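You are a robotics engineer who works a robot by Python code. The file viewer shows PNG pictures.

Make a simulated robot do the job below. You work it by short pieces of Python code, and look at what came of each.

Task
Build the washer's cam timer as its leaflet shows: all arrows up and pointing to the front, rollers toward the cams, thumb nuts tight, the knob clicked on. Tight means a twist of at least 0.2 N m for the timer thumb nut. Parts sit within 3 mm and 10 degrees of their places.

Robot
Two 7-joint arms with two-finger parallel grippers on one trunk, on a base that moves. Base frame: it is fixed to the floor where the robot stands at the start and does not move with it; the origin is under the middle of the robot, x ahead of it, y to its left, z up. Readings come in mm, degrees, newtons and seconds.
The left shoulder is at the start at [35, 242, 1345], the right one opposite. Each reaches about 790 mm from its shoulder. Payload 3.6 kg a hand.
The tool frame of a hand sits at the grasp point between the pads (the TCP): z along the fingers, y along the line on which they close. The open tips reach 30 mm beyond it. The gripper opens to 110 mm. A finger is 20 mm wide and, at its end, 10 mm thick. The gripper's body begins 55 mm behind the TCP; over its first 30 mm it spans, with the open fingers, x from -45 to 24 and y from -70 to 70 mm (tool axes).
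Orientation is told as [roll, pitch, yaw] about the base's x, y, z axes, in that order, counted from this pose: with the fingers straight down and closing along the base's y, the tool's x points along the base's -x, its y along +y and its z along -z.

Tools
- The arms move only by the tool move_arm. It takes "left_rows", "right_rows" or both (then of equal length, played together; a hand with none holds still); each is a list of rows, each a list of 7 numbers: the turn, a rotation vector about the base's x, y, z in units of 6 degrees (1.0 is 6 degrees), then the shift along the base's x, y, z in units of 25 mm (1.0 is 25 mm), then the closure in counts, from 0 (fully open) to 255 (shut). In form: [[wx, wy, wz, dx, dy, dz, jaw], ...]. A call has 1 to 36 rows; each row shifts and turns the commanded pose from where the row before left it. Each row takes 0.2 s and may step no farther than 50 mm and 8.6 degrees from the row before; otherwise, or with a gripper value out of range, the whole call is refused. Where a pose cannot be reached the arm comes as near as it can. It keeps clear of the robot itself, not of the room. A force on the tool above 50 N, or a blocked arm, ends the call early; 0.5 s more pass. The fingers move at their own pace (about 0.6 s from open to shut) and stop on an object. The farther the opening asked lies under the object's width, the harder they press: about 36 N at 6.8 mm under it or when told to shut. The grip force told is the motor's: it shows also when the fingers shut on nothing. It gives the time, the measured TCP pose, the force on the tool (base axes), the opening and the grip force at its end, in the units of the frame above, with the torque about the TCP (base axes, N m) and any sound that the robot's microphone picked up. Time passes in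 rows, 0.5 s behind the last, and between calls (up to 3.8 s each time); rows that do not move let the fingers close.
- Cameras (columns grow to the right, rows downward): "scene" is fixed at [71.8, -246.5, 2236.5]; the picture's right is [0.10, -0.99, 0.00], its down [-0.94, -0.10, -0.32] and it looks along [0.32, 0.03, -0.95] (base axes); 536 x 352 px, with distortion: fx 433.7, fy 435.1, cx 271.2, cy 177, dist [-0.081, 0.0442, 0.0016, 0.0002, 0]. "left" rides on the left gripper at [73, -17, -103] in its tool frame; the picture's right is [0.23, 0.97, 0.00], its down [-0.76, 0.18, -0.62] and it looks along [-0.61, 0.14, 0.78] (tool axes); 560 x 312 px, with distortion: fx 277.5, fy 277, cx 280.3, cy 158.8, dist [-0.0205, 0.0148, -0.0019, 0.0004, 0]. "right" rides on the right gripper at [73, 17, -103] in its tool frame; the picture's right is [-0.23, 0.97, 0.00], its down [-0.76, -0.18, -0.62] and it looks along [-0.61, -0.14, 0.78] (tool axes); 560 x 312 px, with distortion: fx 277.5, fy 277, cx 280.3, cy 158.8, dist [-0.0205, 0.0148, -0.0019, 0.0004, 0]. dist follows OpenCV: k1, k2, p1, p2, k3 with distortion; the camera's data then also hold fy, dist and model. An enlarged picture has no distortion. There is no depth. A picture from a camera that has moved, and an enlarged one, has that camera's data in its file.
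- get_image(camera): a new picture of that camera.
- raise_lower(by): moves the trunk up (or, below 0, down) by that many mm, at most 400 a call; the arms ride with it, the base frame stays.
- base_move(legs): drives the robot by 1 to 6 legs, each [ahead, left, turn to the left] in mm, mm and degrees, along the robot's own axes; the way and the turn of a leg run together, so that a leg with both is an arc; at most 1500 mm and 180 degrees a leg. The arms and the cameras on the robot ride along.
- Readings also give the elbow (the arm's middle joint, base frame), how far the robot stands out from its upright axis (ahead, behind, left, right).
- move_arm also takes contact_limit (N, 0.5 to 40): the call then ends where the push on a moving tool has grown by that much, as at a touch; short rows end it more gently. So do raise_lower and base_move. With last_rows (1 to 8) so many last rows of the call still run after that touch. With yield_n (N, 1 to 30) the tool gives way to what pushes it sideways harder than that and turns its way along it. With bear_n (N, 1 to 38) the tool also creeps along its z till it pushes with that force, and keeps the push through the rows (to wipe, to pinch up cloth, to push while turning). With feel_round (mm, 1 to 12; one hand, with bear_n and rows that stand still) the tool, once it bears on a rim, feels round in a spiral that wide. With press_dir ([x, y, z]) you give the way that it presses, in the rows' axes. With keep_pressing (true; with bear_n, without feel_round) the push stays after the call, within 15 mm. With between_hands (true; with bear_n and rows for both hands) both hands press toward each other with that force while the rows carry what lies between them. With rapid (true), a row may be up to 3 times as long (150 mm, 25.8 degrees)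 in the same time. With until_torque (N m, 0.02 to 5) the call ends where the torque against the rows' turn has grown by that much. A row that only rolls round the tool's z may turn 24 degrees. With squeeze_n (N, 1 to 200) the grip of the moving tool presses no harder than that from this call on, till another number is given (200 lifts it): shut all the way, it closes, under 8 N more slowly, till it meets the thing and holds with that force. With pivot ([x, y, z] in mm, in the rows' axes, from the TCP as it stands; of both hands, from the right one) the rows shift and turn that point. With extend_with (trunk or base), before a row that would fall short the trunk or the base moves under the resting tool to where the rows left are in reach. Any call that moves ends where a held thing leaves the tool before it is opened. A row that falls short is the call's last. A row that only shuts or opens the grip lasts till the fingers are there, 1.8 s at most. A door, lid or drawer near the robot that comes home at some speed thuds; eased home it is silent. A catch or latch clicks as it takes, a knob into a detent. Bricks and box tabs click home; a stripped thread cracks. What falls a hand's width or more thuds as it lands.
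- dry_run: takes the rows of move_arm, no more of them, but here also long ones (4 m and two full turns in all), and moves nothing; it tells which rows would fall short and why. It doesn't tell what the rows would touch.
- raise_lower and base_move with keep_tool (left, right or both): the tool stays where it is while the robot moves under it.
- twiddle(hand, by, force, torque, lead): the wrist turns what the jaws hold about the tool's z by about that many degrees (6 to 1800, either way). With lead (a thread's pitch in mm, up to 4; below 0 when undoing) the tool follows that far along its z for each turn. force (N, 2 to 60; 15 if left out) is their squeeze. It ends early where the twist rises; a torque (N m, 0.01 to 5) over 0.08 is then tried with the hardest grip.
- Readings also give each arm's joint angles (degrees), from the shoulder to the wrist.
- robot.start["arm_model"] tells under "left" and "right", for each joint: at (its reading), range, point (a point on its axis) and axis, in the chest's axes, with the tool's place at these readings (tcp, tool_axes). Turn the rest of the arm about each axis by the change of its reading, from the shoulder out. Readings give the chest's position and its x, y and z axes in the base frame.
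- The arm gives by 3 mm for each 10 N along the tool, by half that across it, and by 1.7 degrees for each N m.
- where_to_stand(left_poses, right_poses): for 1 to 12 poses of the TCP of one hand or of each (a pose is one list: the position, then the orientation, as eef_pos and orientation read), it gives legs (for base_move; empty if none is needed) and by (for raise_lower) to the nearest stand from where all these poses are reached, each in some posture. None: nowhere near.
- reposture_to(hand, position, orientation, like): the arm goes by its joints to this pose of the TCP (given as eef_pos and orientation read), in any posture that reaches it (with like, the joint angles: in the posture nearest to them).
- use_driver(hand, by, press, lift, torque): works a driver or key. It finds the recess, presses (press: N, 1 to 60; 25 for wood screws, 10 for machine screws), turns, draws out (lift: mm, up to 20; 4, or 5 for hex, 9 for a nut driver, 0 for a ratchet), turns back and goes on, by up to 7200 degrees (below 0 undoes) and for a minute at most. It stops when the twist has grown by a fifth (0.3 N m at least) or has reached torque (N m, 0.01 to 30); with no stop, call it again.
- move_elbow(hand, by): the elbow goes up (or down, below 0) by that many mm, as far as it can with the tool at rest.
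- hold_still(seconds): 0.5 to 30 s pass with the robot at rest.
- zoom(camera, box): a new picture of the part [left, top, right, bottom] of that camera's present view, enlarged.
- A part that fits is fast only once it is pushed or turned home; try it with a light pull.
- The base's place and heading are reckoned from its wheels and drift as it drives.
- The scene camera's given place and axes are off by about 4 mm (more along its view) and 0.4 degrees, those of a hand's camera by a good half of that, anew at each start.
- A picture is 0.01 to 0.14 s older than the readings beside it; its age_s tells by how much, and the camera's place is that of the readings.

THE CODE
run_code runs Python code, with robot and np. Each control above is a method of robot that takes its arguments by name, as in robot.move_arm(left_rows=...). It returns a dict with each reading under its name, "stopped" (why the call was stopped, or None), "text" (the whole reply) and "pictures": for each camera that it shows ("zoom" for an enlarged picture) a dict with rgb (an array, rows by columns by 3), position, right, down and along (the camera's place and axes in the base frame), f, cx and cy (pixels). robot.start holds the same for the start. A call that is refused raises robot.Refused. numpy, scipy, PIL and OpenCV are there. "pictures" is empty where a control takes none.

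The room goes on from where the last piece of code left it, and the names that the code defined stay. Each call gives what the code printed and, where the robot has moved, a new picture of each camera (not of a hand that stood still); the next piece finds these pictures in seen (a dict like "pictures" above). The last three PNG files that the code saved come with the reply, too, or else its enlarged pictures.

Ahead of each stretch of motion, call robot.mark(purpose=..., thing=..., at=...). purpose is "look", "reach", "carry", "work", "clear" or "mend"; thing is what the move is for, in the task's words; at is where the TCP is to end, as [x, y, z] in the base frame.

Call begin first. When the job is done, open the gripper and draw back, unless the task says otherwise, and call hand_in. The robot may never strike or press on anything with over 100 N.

Request:
begin()

```text
The code runs in /workdir/runs/start0.
time: 0.0
left_eef_pos: [349.5, 28.9, 1194.6]
left_orientation: [-0.1, 0.0, -0.1]
left_ft_force: [0.2, -0.2, -0.3]
left_moment: [0.0, -0.01, 0.02]
left_width: 109.9
left_grasp_force: 0.0
left_joint angles: [108.2, 18.7, -98.8, 113.1, 132.0, -97.2, 121.9]
left_elbow: [328.6, 315.2, 1423.1]
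right_eef_pos: [235.2, -537.7, 1145.7]
right_orientation: [0.0, -0.1, -0.1]
right_ft_force: [-0.2, -0.2, -0.3]
right_moment: [-0.02, 0.0, 0.01]
right_width: 109.9
right_grasp_force: 0.1
right_joint angles: [80.1, 0.5, 83.4, 118.8, 52.5, 127.2, 17.0]
right_elbow: [342.6, -271.2, 1280.4]
trunk travel left (down, up): [-459.0, 304.0]
robot x, y, heading: [1.0, 1.5, 0.1]
stands out: [412.0, 270.0, 372.0, 607.0]
chest position: [15.1, -0.1, 1346.3]
chest axes: [[0.9991, 0.0, -0.0431], [0.0, 1.0, 0.0001], [0.0431, -0.0001, 0.9991]]
at 0 s; pictures: scene, right, left
```

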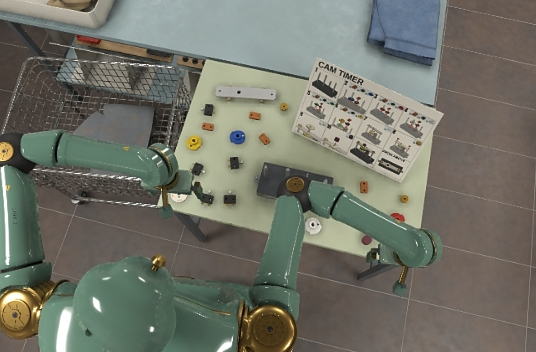

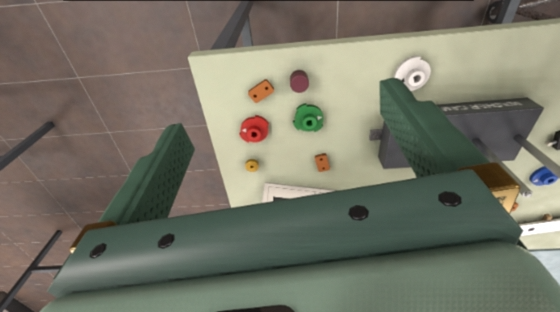

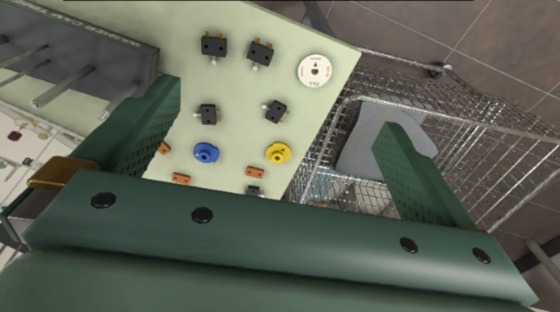

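```python
from PIL import Image
import cv2
print(robot.start.keys())
print(robot.start['arm_model'])
def save(p,name,s=1):
    im=Image.fromarray(p['rgb'] if isinstance(p,dict) else p)
    if s!=1: im=im.resize((int(im.width*s),int(im.height*s)),Image.LANCZOS)
    im.save(name)
r=robot.zoom(camera='scene',box=[285,50,450,185])
z=r['pictures']['zoom']; print({k:v for k,v in z.items() if k!='rgb'}, z['rgb'].shape)
save(z,'a.png')
r=robot.zoom(camera='scene',box=[165,75,305,215]); z2=r['pictures']['zoom']
save(z2,'b.png')
r=robot.zoom(camera='scene',box=[250,145,430,265]); z3=r['pictures']['zoom']
save(z3,'c.png')
print({k:v for k,v in robot.start['pictures']['scene'].items() if k!='rgb'})
```

```text
dict_keys(['stopped', 'text', 'time', 'left_eef_pos', 'left_orientation', 'left_ft_force', 'left_moment', 'left_width', 'left_grasp_force', 'left_joint angles', 'left_elbow', 'right_eef_pos', 'right_orientation', 'right_ft_force', 'right_moment', 'right_width', 'right_grasp_force', 'right_joint angles', 'right_elbow', 'trunk travel left (down, up)', 'robot x, y, heading', 'stands out', 'chest position', 'chest axes', 'pictures', 'arm_model'])
{'left': {'at': [108.23, 18.72, -98.77, 113.11, 132.02, -97.19, 121.85], 'range': [[-66.0, 170.0], [-23.0, 147.0], [-147.0, 147.0], [2.0, 144.0], [-164.0, 164.0], [-164.0, 164.0], [-172.0, 172.0]], 'point': [[19.4, 173.9, 0.2], [19.4, 241.9, 0.2], [103.6, 271.9, 28.0], [310.2, 314.7, 91.4], [335.4, 221.7, 84.3], [329.1, 28.4, 53.4], [331.5, 28.4, -1.6]], 'axis': [[0.0, -1.0, 0.0001], [-0.3133, 0.0001, 0.9497], [-0.8994, -0.321, -0.2967], [0.2631, 0.1443, -0.9539], [0.032, 0.9869, 0.1581], [-0.7568, 0.4564, 0.4679], [-0.0433, -0.0002, 0.9991]], 'slides': [False, False, False, False, False, False, False], 'tcp': [337.3, 28.5, -136.5], 'tool_axes':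 [[-0.9991, -0.0006, -0.0433], [-0.0006, 1.0, 0.0002], [0.0433, 0.0002, -0.9991]]}, 'right': {'at': [80.11, 0.48, 83.36, 118.84, 52.51, 127.22, 16.97], 'range': [[-66.0, 170.0], [-23.0, 147.0], [-147.0, 147.0], [2.0, 144.0], [-164.0, 164.0], [-164.0, 164.0], [-172.0, 172.0]], 'point': [[19.4, -173.5, 0.3], [19.4, -241.5, 0.3], [111.6, -242.3, -15.8], [327.1, -273.1, -49.8], [309.6, -367.1, -35.6], [218.5, -536.7, 0.4], [220.9, -536.7, -54.6]], 'axis': [[0.0, -1.0, 0.0001], [-0.1713, -0.0001, -0.9852], [0.9852, -0.0084, -0.1713], [-0.1712, -0.1158, -0.9784], [-0.465, -0.866, 0.1838], [0.2741, -0.8284, -0.4885], [0.0431, -0.0004, -0.9991]], 'slides': [False, False, False, False, False, False, False], 'tcp': [226.7, -536.8, -189.4], 'tool_axes': [[-0.9991, -0.0001, -0.0431], [-0.0001, 1.0, -0.0004], [0.0431, -0.0004, -0.9991]]}}
{'position': array([  71.8, -246.5, 2236.5]), 'right': array([ 0.1014, -0.9949,  0.    ]), 'down': array([-0.9435, -0.0961, -0.3172]), 'along': array([ 0.3156,  0.0322, -0.9483]), 'f': 1108.9, 'cx': 17.3, 'cy': 330.4, 'age_s': 0.025} (351, 536, 3)
{'position': array([  71.8, -246.5, 2236.5]), 'right': array([ 0.1014, -0.9949,  0.    ]), 'down': array([-0.9435, -0.0961, -0.3172]), 'along': array([ 0.3156,  0.0322, -0.9483]), 'f': 433.7, 'cx': 271.2, 'cy': 177.0, 'fy': 435.1, 'dist': array([-0.081 ,  0.0442,  0.0016,  0.0002,  0.    ]), 'model': 'radial', 'age_s': 0.025}
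at 0 s; pictures: a.png, b.png, c.png
```

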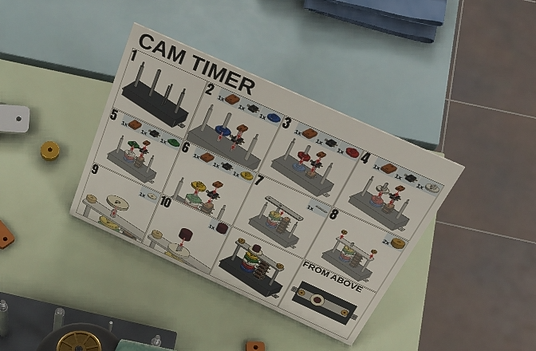

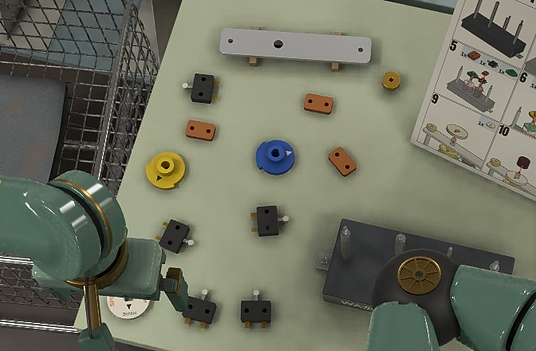

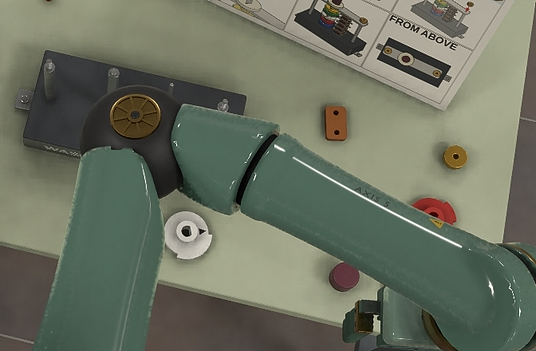

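```python
def zm(cam,box):
    return robot.zoom(camera=cam,box=box)['pictures']['zoom']
def zc(cam,cx,cy,w=88,h=58):
    return zm(cam,[cx-w/2,cy-h/2,cx+w/2,cy+h/2])
za=zc('scene',345,90);zb=zc('scene',405,118);zd=zc('scene',335,125);ze=zc('scene',390,155)
print(za['f'],za['rgb'].shape)
save(za,'a.png',2);save(zb,'b.png',2);save(zd,'c.png',2)
```

```text
2571.8 (351, 536, 3)
at 0 s; pictures: a.png, b.png, c.png
```

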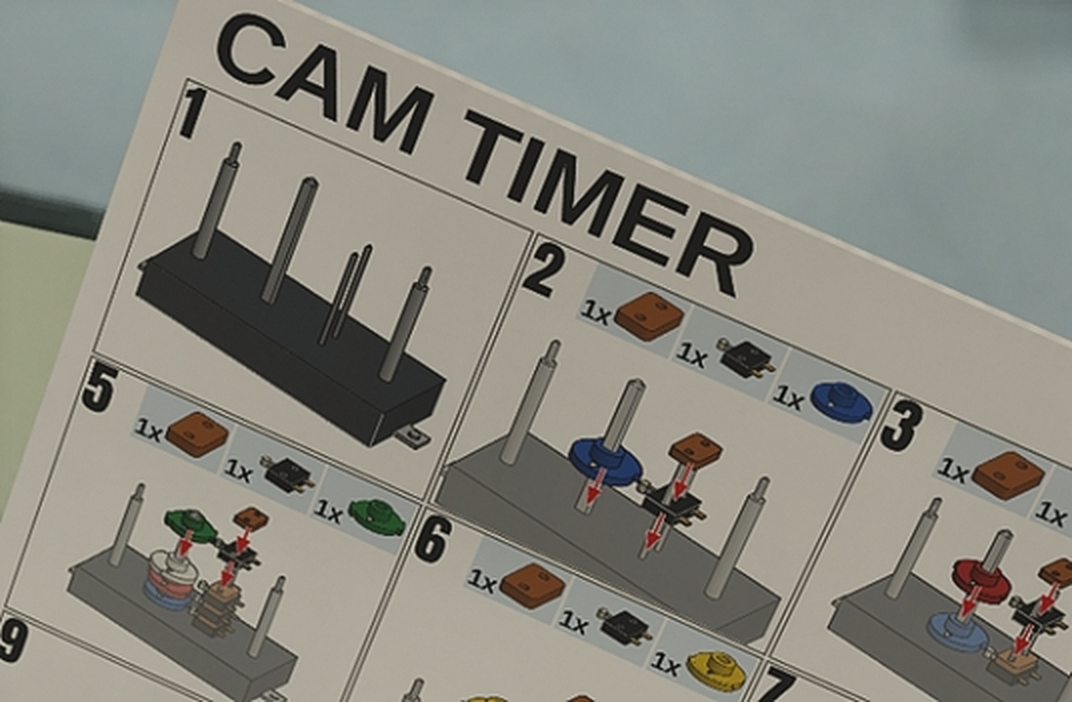

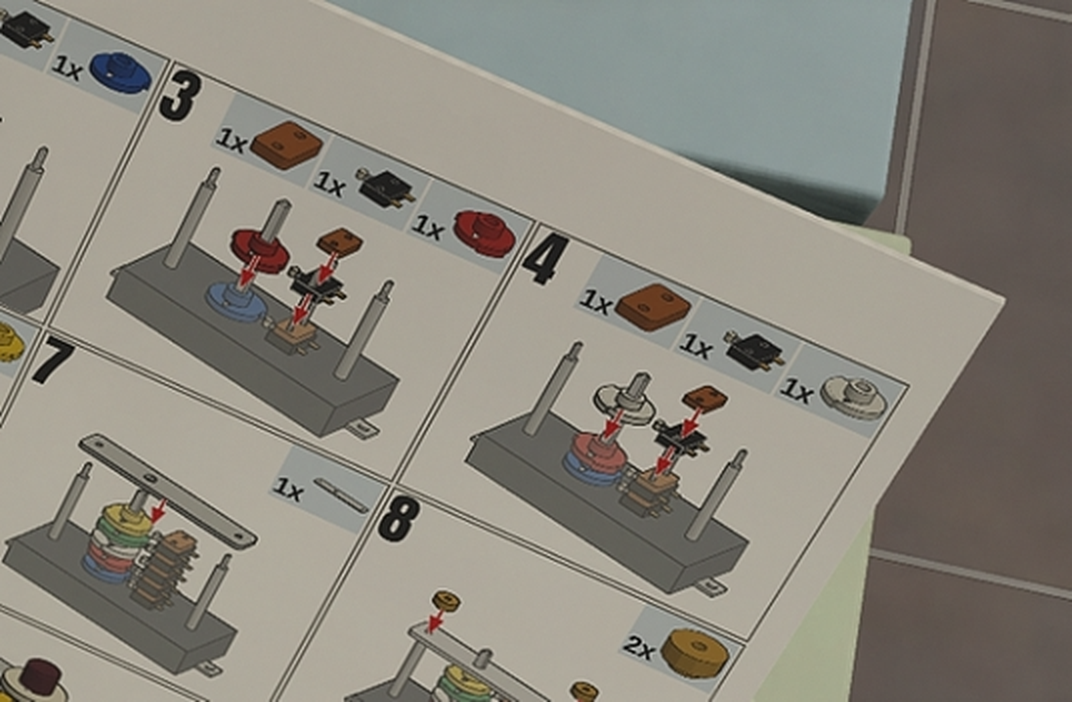

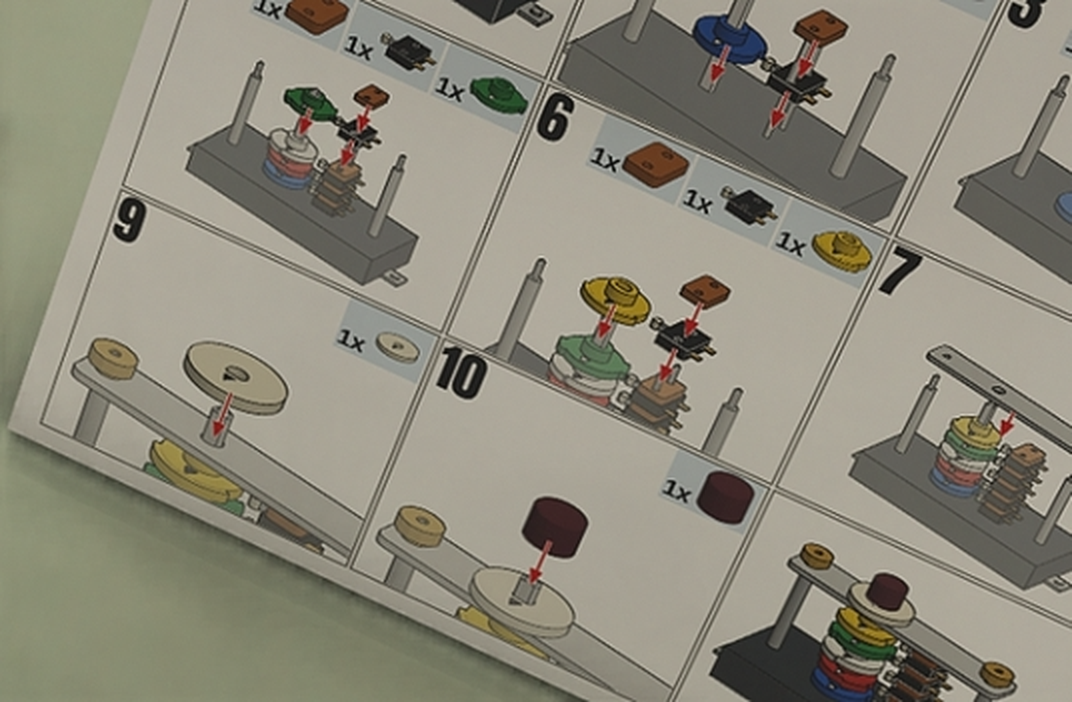

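```python
save(ze,'a.png',2)
save(zc('scene',370,150,44,29),'b.png',2)
save(zc('scene',345,95,44,29),'c.png',2)
```

```text
at 0 s; pictures: a.png, b.png, c.png
```

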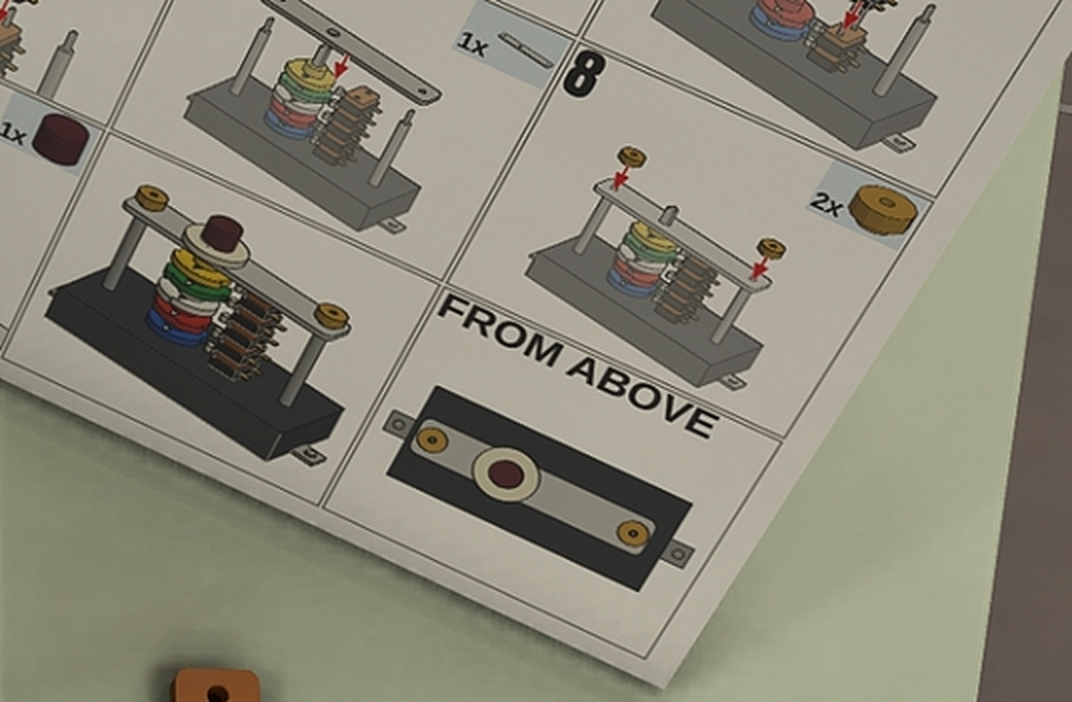

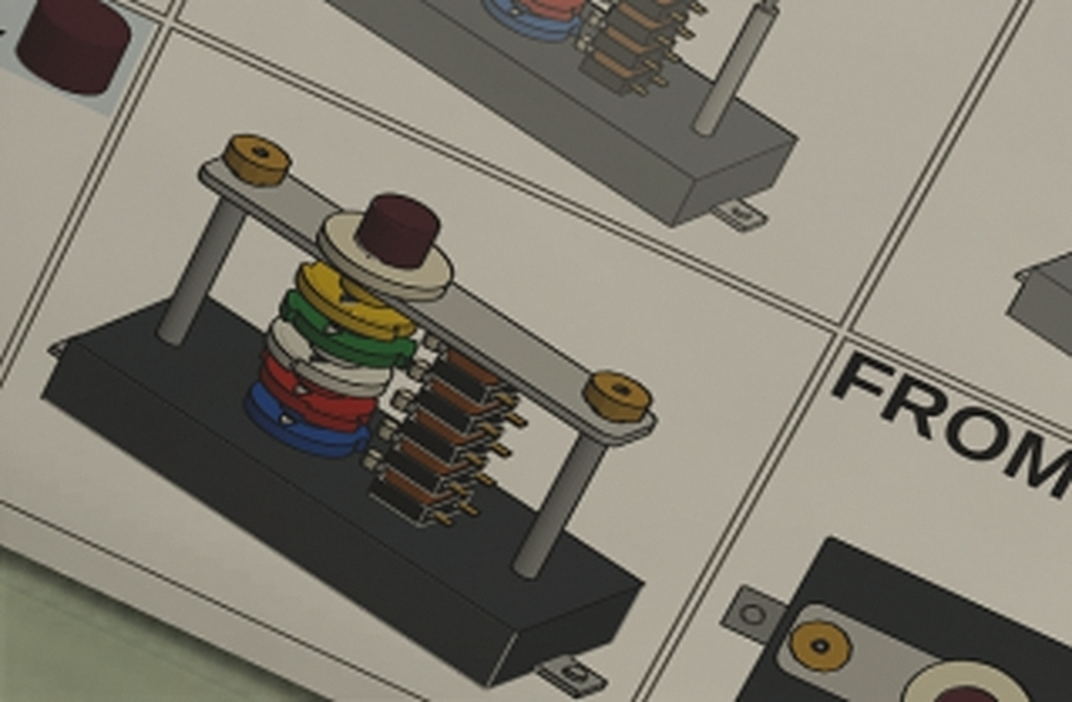

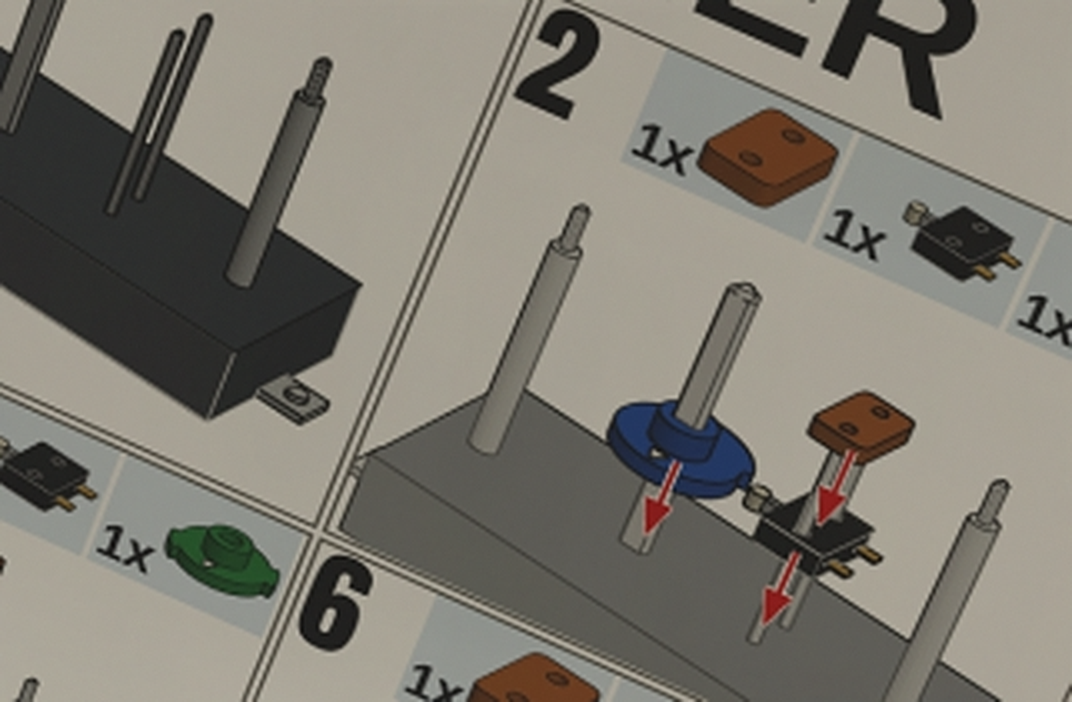

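```python
import time
S0=robot.start['pictures']
l1=zm('left',[180,20,360,120]); l2=zm('left',[140,90,320,200]); l3=zm('left',[0,0,200,130])
print(l1['rgb'].shape,l1['f'])
save(l1,'a.png',2);save(l2,'b.png',2);save(l3,'c.png',2)
```

```text
(312, 560, 3) 860.1
at 0 s; pictures: a.png, b.png, c.png
```

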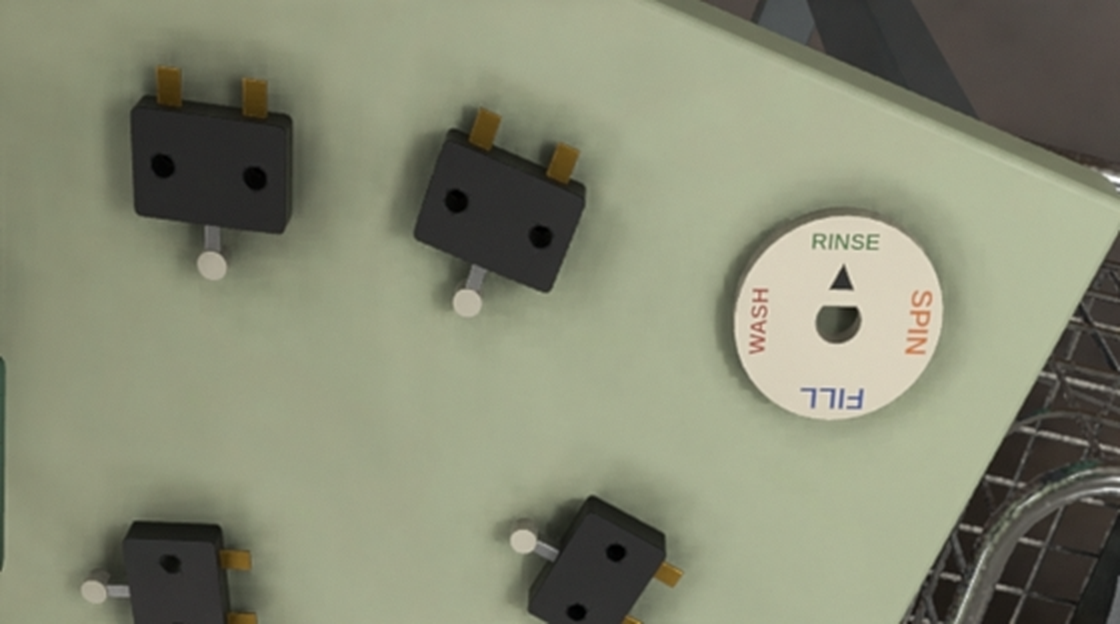

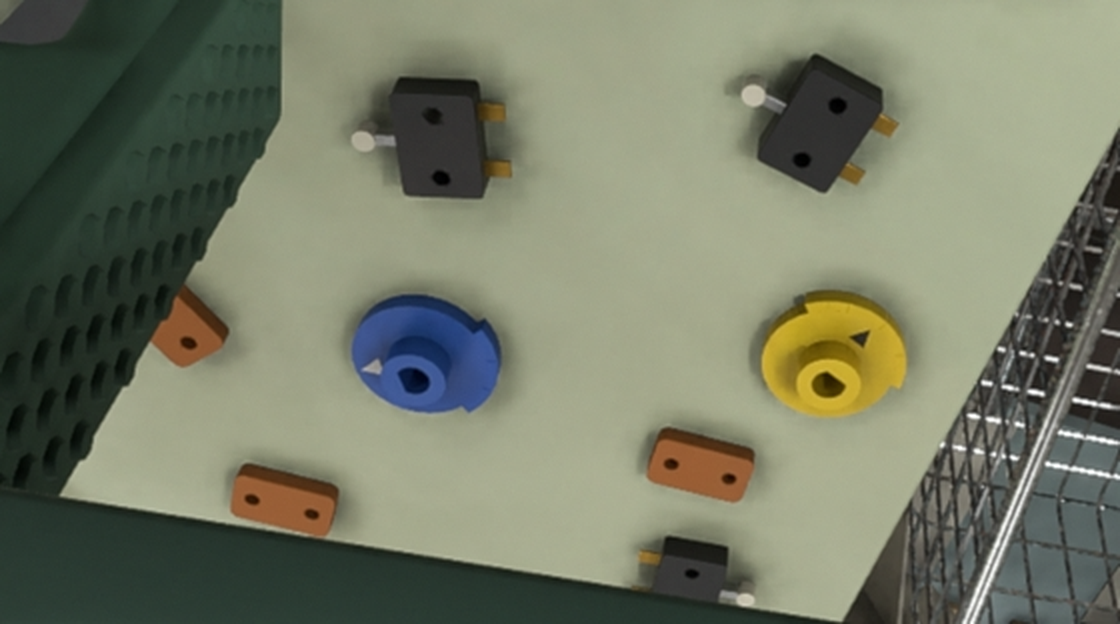

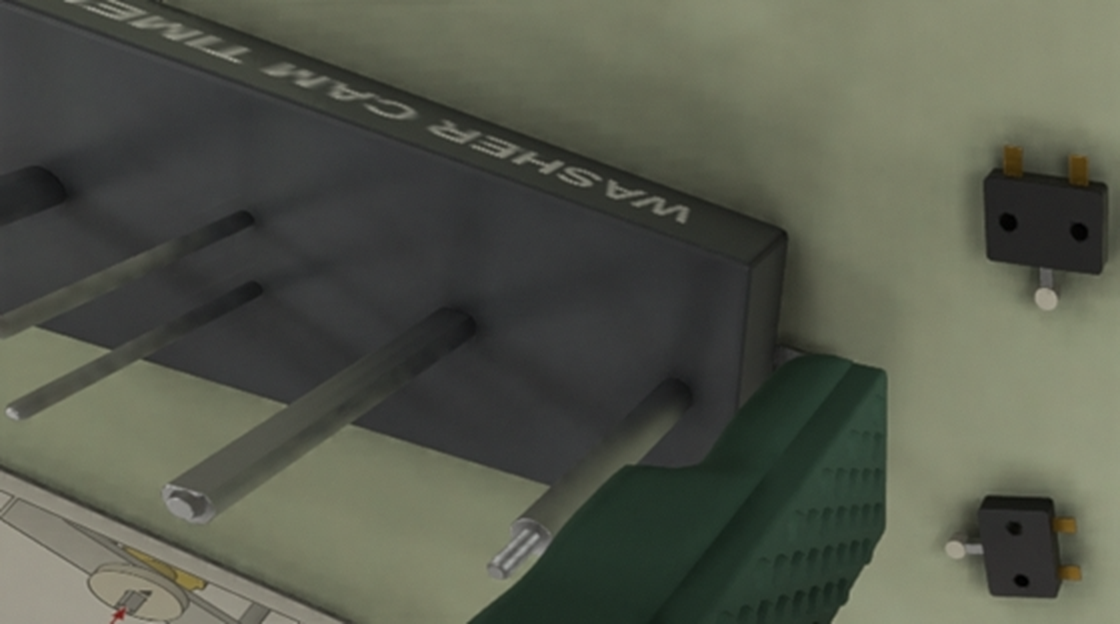

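```python
r1=zm('right',[200,65,380,180]); r2=zm('right',[360,45,560,175]); r3=zm('right',[460,120,560,240])
save(r1,'a.png',2);save(r2,'b.png',2);save(r3,'c.png',2)
```

```text
at 0 s; pictures: a.png, b.png, c.png
```

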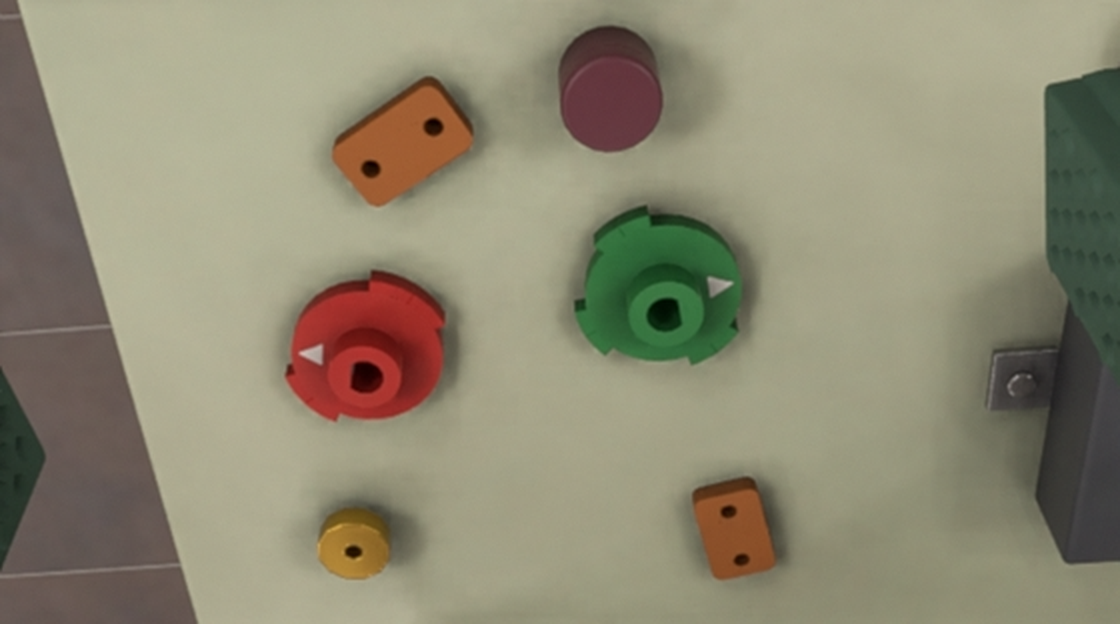

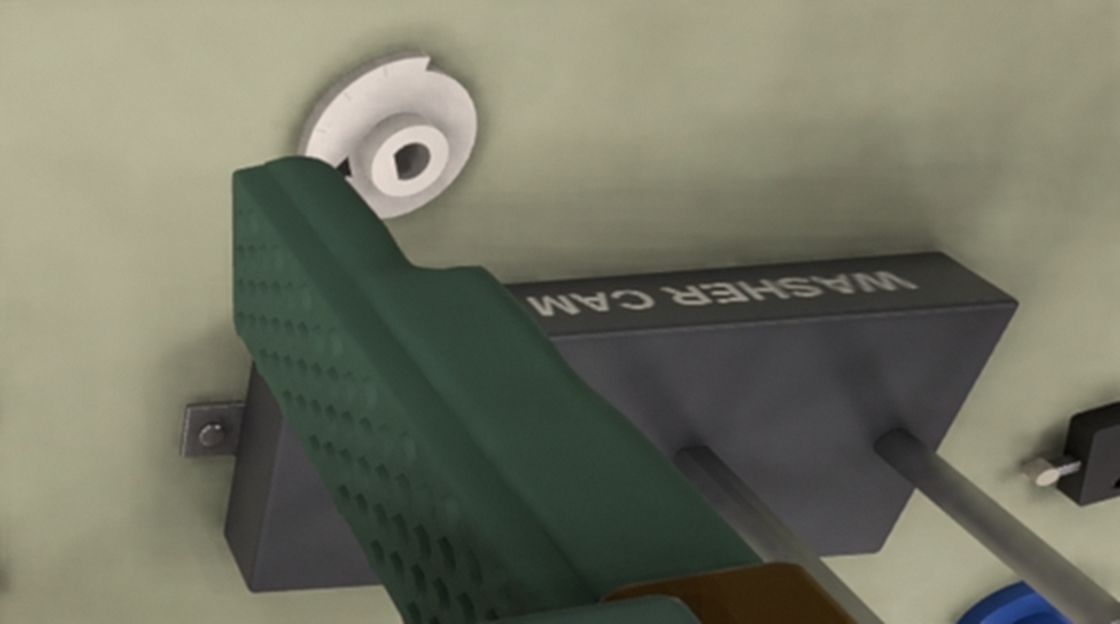

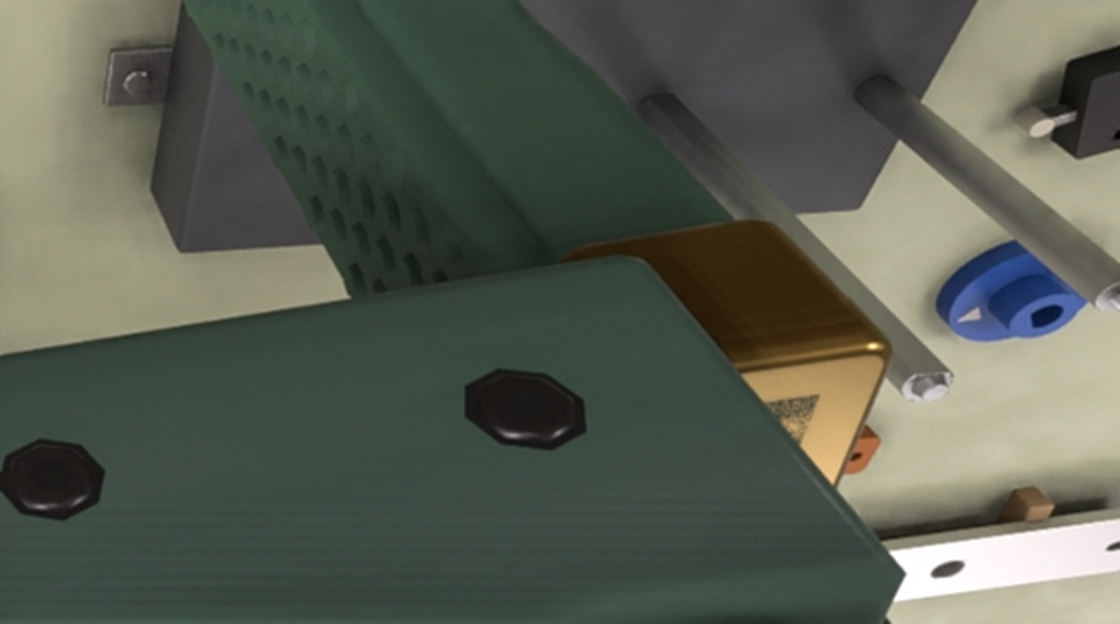

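```python
from scipy.spatial.transform import Rotation as Rot
from scipy.optimize import least_squares
np.set_printoptions(precision=2,suppress=True,linewidth=160)
def camR(p):
    R=np.array([p['right'],p['down'],p['along']],float)
    u,s,vt=np.linalg.svd(R); return u@vt
def Kd(p):
    K=np.array([[p['f'],0,p['cx']],[0,p.get('fy',p['f']),p['cy']],[0,0,1.]])
    return K,np.array(p.get('dist',np.zeros(5)),float)
def ray(p,u,v):
    K,d=Kd(p); x=cv2.undistortPoints(np.array([[[u,v]]],float),K,d)[0,0]
    r=camR(p).T@np.array([x[0],x[1],1]); return np.array(p['position'],float),r/np.linalg.norm(r)
def onz(p,u,v,z):
    o,r=ray(p,u,v); return o+r*(z-o[2])/r[2]
def proj(p,X):
    X=np.atleast_2d(np.array(X,float)); K,d=Kd(p)
    Xc=(X-p['position'])@camR(p).T
    x=Xc[:,0]/Xc[:,2];y=Xc[:,1]/Xc[:,2];r2=x*x+y*y
    rad=1+d[0]*r2+d[1]*r2*r2
    xd=x*rad+2*d[2]*x*y+d[3]*(r2+2*x*x); yd=y*rad+d[2]*(r2+2*y*y)+2*d[3]*x*y
    return np.stack([K[0,0]*xd+K[0,2],K[1,1]*yd+K[1,2]],1)
def tri(obs):
    A=np.zeros((3,3));b=np.zeros(3);R=[]
    for p,u,v in obs:
        o,r=ray(p,u,v);M=np.eye(3)-np.outer(r,r);A+=M;b+=M@o;R.append((o,M))
    X=np.linalg.solve(A,b);return X,[round(float(np.linalg.norm(M@(X-o))),2) for o,M in R]
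# b.png earlier: z2 (scale 1), l2 (scale 2)
print('blue hub',tri([(z2,275.5,152.5),(l2,413/2,380/2),(r3,1047/2,314/2)]))
print('yellow hub',tri([(z2,166,166),(l2,828/2,383/2)]))
print('switch roller',tri([(z2,285.5,218),(l2,362/2,140/2),(r3,1041/2,126/2)]))
print('spacer hole',tri([(z2,193,129.5),(l2,729/2,478/2)]))
print('spacer hole',tri([(z2,208,131),(l2,671/2,464/2)]))
print('nut',tri([(z3,455.5,156),(r1,353/2,551/2)]))
print('spacer hole',tri([(z3,336,114),(r1,741/2,559/2)]))
print('spacer hole',tri([(z3,336,132),(r1,728/2,511/2)]))
print('white',tri([(z3,187,231),(r2,412/2,160/2)]))
print('shaft tip',tri([(z3,114,73),(l3,184/2,504/2),(r3,928/2,388/2)]))
print('post tip',tri([(z3,49,65),(l3,497/2,571/2)]))
for k in S0: print(k,{a:b for a,b in S0[k].items() if a!='rgb'})
```

```text
blue hub (array([676.76, -63.77, 826.73]), [5.93, 3.89, 3.8])
yellow hub (array([657.83,  93.72, 800.08]), [0.63, 0.63])
switch roller (array([582.42, -89.33, 816.62]), [6.88, 4.84, 3.33])
spacer hole (array([720.42,  64.38, 796.83]), [0.66, 0.66])
spacer hole (array([719.89,  40.64, 796.02]), [1.13, 1.13])
nut (array([ 520.45, -666.8 ,  796.15]), [0.54, 0.54])
spacer hole (array([ 555.68, -520.21,  801.73]), [2.14, 2.14])
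spacer hole (array([ 534.75, -521.89,  796.63]), [2.21, 2.21])
white (array([ 386.2 , -350.36,  824.83]), [5.68, 5.68])
shaft tip (array([ 510.31, -252.47,  982.81]), [6.43, 4.77, 2.73])
post tip (array([ 521.68, -184.01,  968.22]), [2.83, 2.83])
scene {'position': array([  71.8, -246.5, 2236.5]), 'right': array([ 0.1 , -0.99,  0.  ]), 'down': array([-0.94, -0.1 , -0.32]), 'along': array([ 0.32,  0.03, -0.95]), 'f': 433.7, 'cx': 271.2, 'cy': 177.0, 'fy': 435.1, 'dist': array([-0.08,  0.04,  0.  ,  0.  ,  0.  ]), 'model': 'radial', 'age_s': 0.025}
right {'position': array([ 161.5, -519.5, 1249.5]), 'right': array([ 0.23,  0.97, -0.  ]), 'down': array([ 0.76, -0.18,  0.62]), 'along': array([ 0.61, -0.14, -0.78]), 'f': 277.5, 'cx': 280.3, 'cy': 158.8, 'fy': 277.0, 'dist': array([-0.02,  0.01, -0.  ,  0.  ,  0.  ]), 'model': 'radial', 'age_s': 0.055}
left {'position': array([ 274.7,   12.1, 1297.2]), 'right': array([-0.23,  0.97,  0.  ]), 'down': array([0.76, 0.18, 0.62]), 'along': array([ 0.61,  0.14, -0.78]), 'f': 277.5, 'cx': 280.3, 'cy': 158.8, 'fy': 277.0, 'dist': array([-0.02,  0.01, -0.  ,  0.  ,  0.  ]), 'model': 'radial', 'age_s': 0.055}
at 0 s; pictures: none, as the robot has not moved
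```

```python
def ortho(p,x0,x1,y0,y1,z,s=1.0,interp=cv2.INTER_CUBIC):
    # up = +x, left = +y ; s px per mm
    xs=np.arange(x1,x0,-1/s); ys=np.arange(y1,y0,-1/s)
    X,Y=np.meshgrid(xs,ys,indexing='ij')
    P=np.stack([X.ravel(),Y.ravel(),np.full(X.size,z)],1)
    uv=proj(p,P).astype(np.float32)
    dep=(P-p['position'])@camR(p)[2]
    uv[dep<1]=-100
    return cv2.remap(p['rgb'],uv[:,0].reshape(X.shape),uv[:,1].reshape(X.shape),interp)
def grid(im,x1,y1,s,step):
    im=im.copy();h,w=im.shape[:2]
    for x in np.arange(np.floor(x1/step)*step,x1-h/s,-step):
        r=int(round((x1-x)*s)); cv2.line(im,(0,r),(8,r),(255,0,0),1); cv2.putText(im,'%d'%x,(10,r+4),0,0.4,(255,0,0),1)
        for y in np.arange(np.floor(y1/step)*step,y1-w/s,-step):
            c=int(round((y1-y)*s)); cv2.drawMarker(im,(c,r),(255,0,0),cv2.MARKER_CROSS,5,1)
    for y in np.arange(np.floor(y1/step)*step,y1-w/s,-step):
        c=int(round((y1-y)*s)); cv2.putText(im,'%d'%y,(c-12,12),0,0.4,(255,0,0),1)
    return im
zs=zm('scene',[150,40,460,290])
save(grid(ortho(zs,200,1050,-850,300,790,1.0),1050,300,1.0,100),'a.png')
save(zc('scene',185,190,90,60),'b.png',2)
save(zc('scene',410,262,90,75),'c.png',2)
```

```text
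at 0 s; pictures: a.png, b.png, c.png
```

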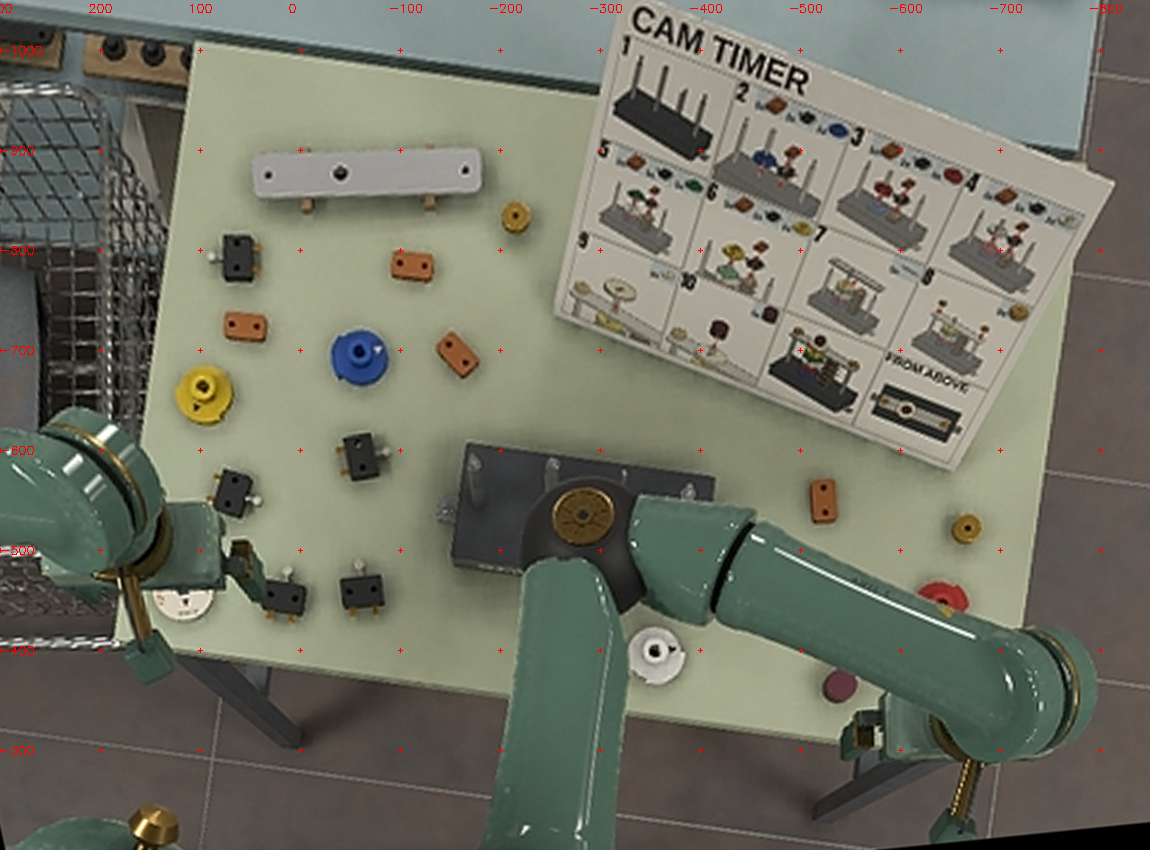

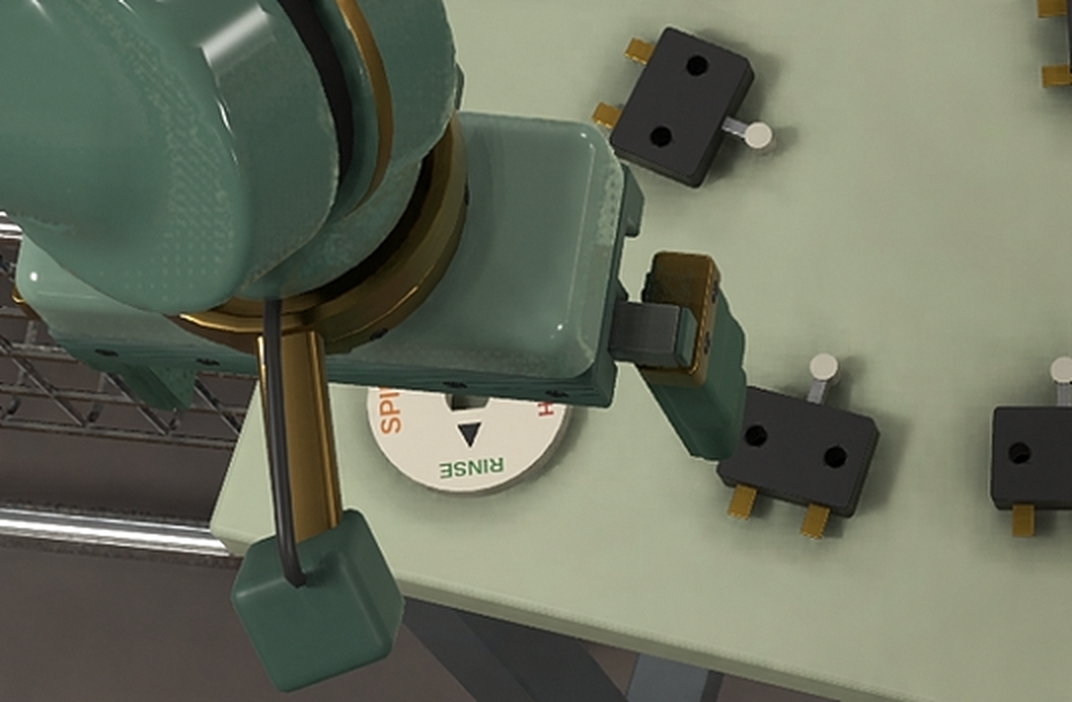

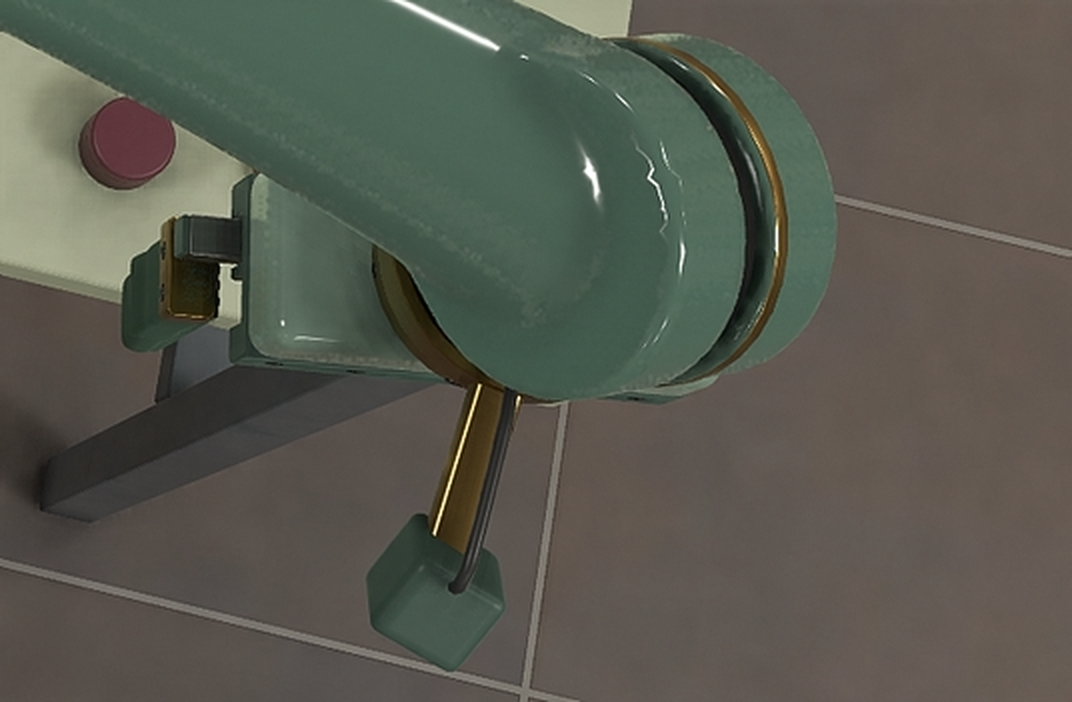

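```python
def zat(cam,X,k=6,base=None):
    p=base if base is not None else robot.get_image(camera=cam)['pictures'][cam]
    u,v=proj(p,X)[0]; H,W=p['rgb'].shape[:2]; w=W/k;h=H/k
    l=min(max(u-w/2,0),W-w); t=min(max(v-h/2,0),H-h)
    return zm(cam,[l,t,l+w,t+h])
A1=zm('left',[10,60,103,112]); A2=zm('left',[30,80,123,132]); A3=zm('scene',[250,148,339,207])
save(A1,'a.png',2);save(A2,'b.png',2);save(A3,'c.png',2)
```

```text
at 0 s; pictures: a.png, b.png, c.png
```

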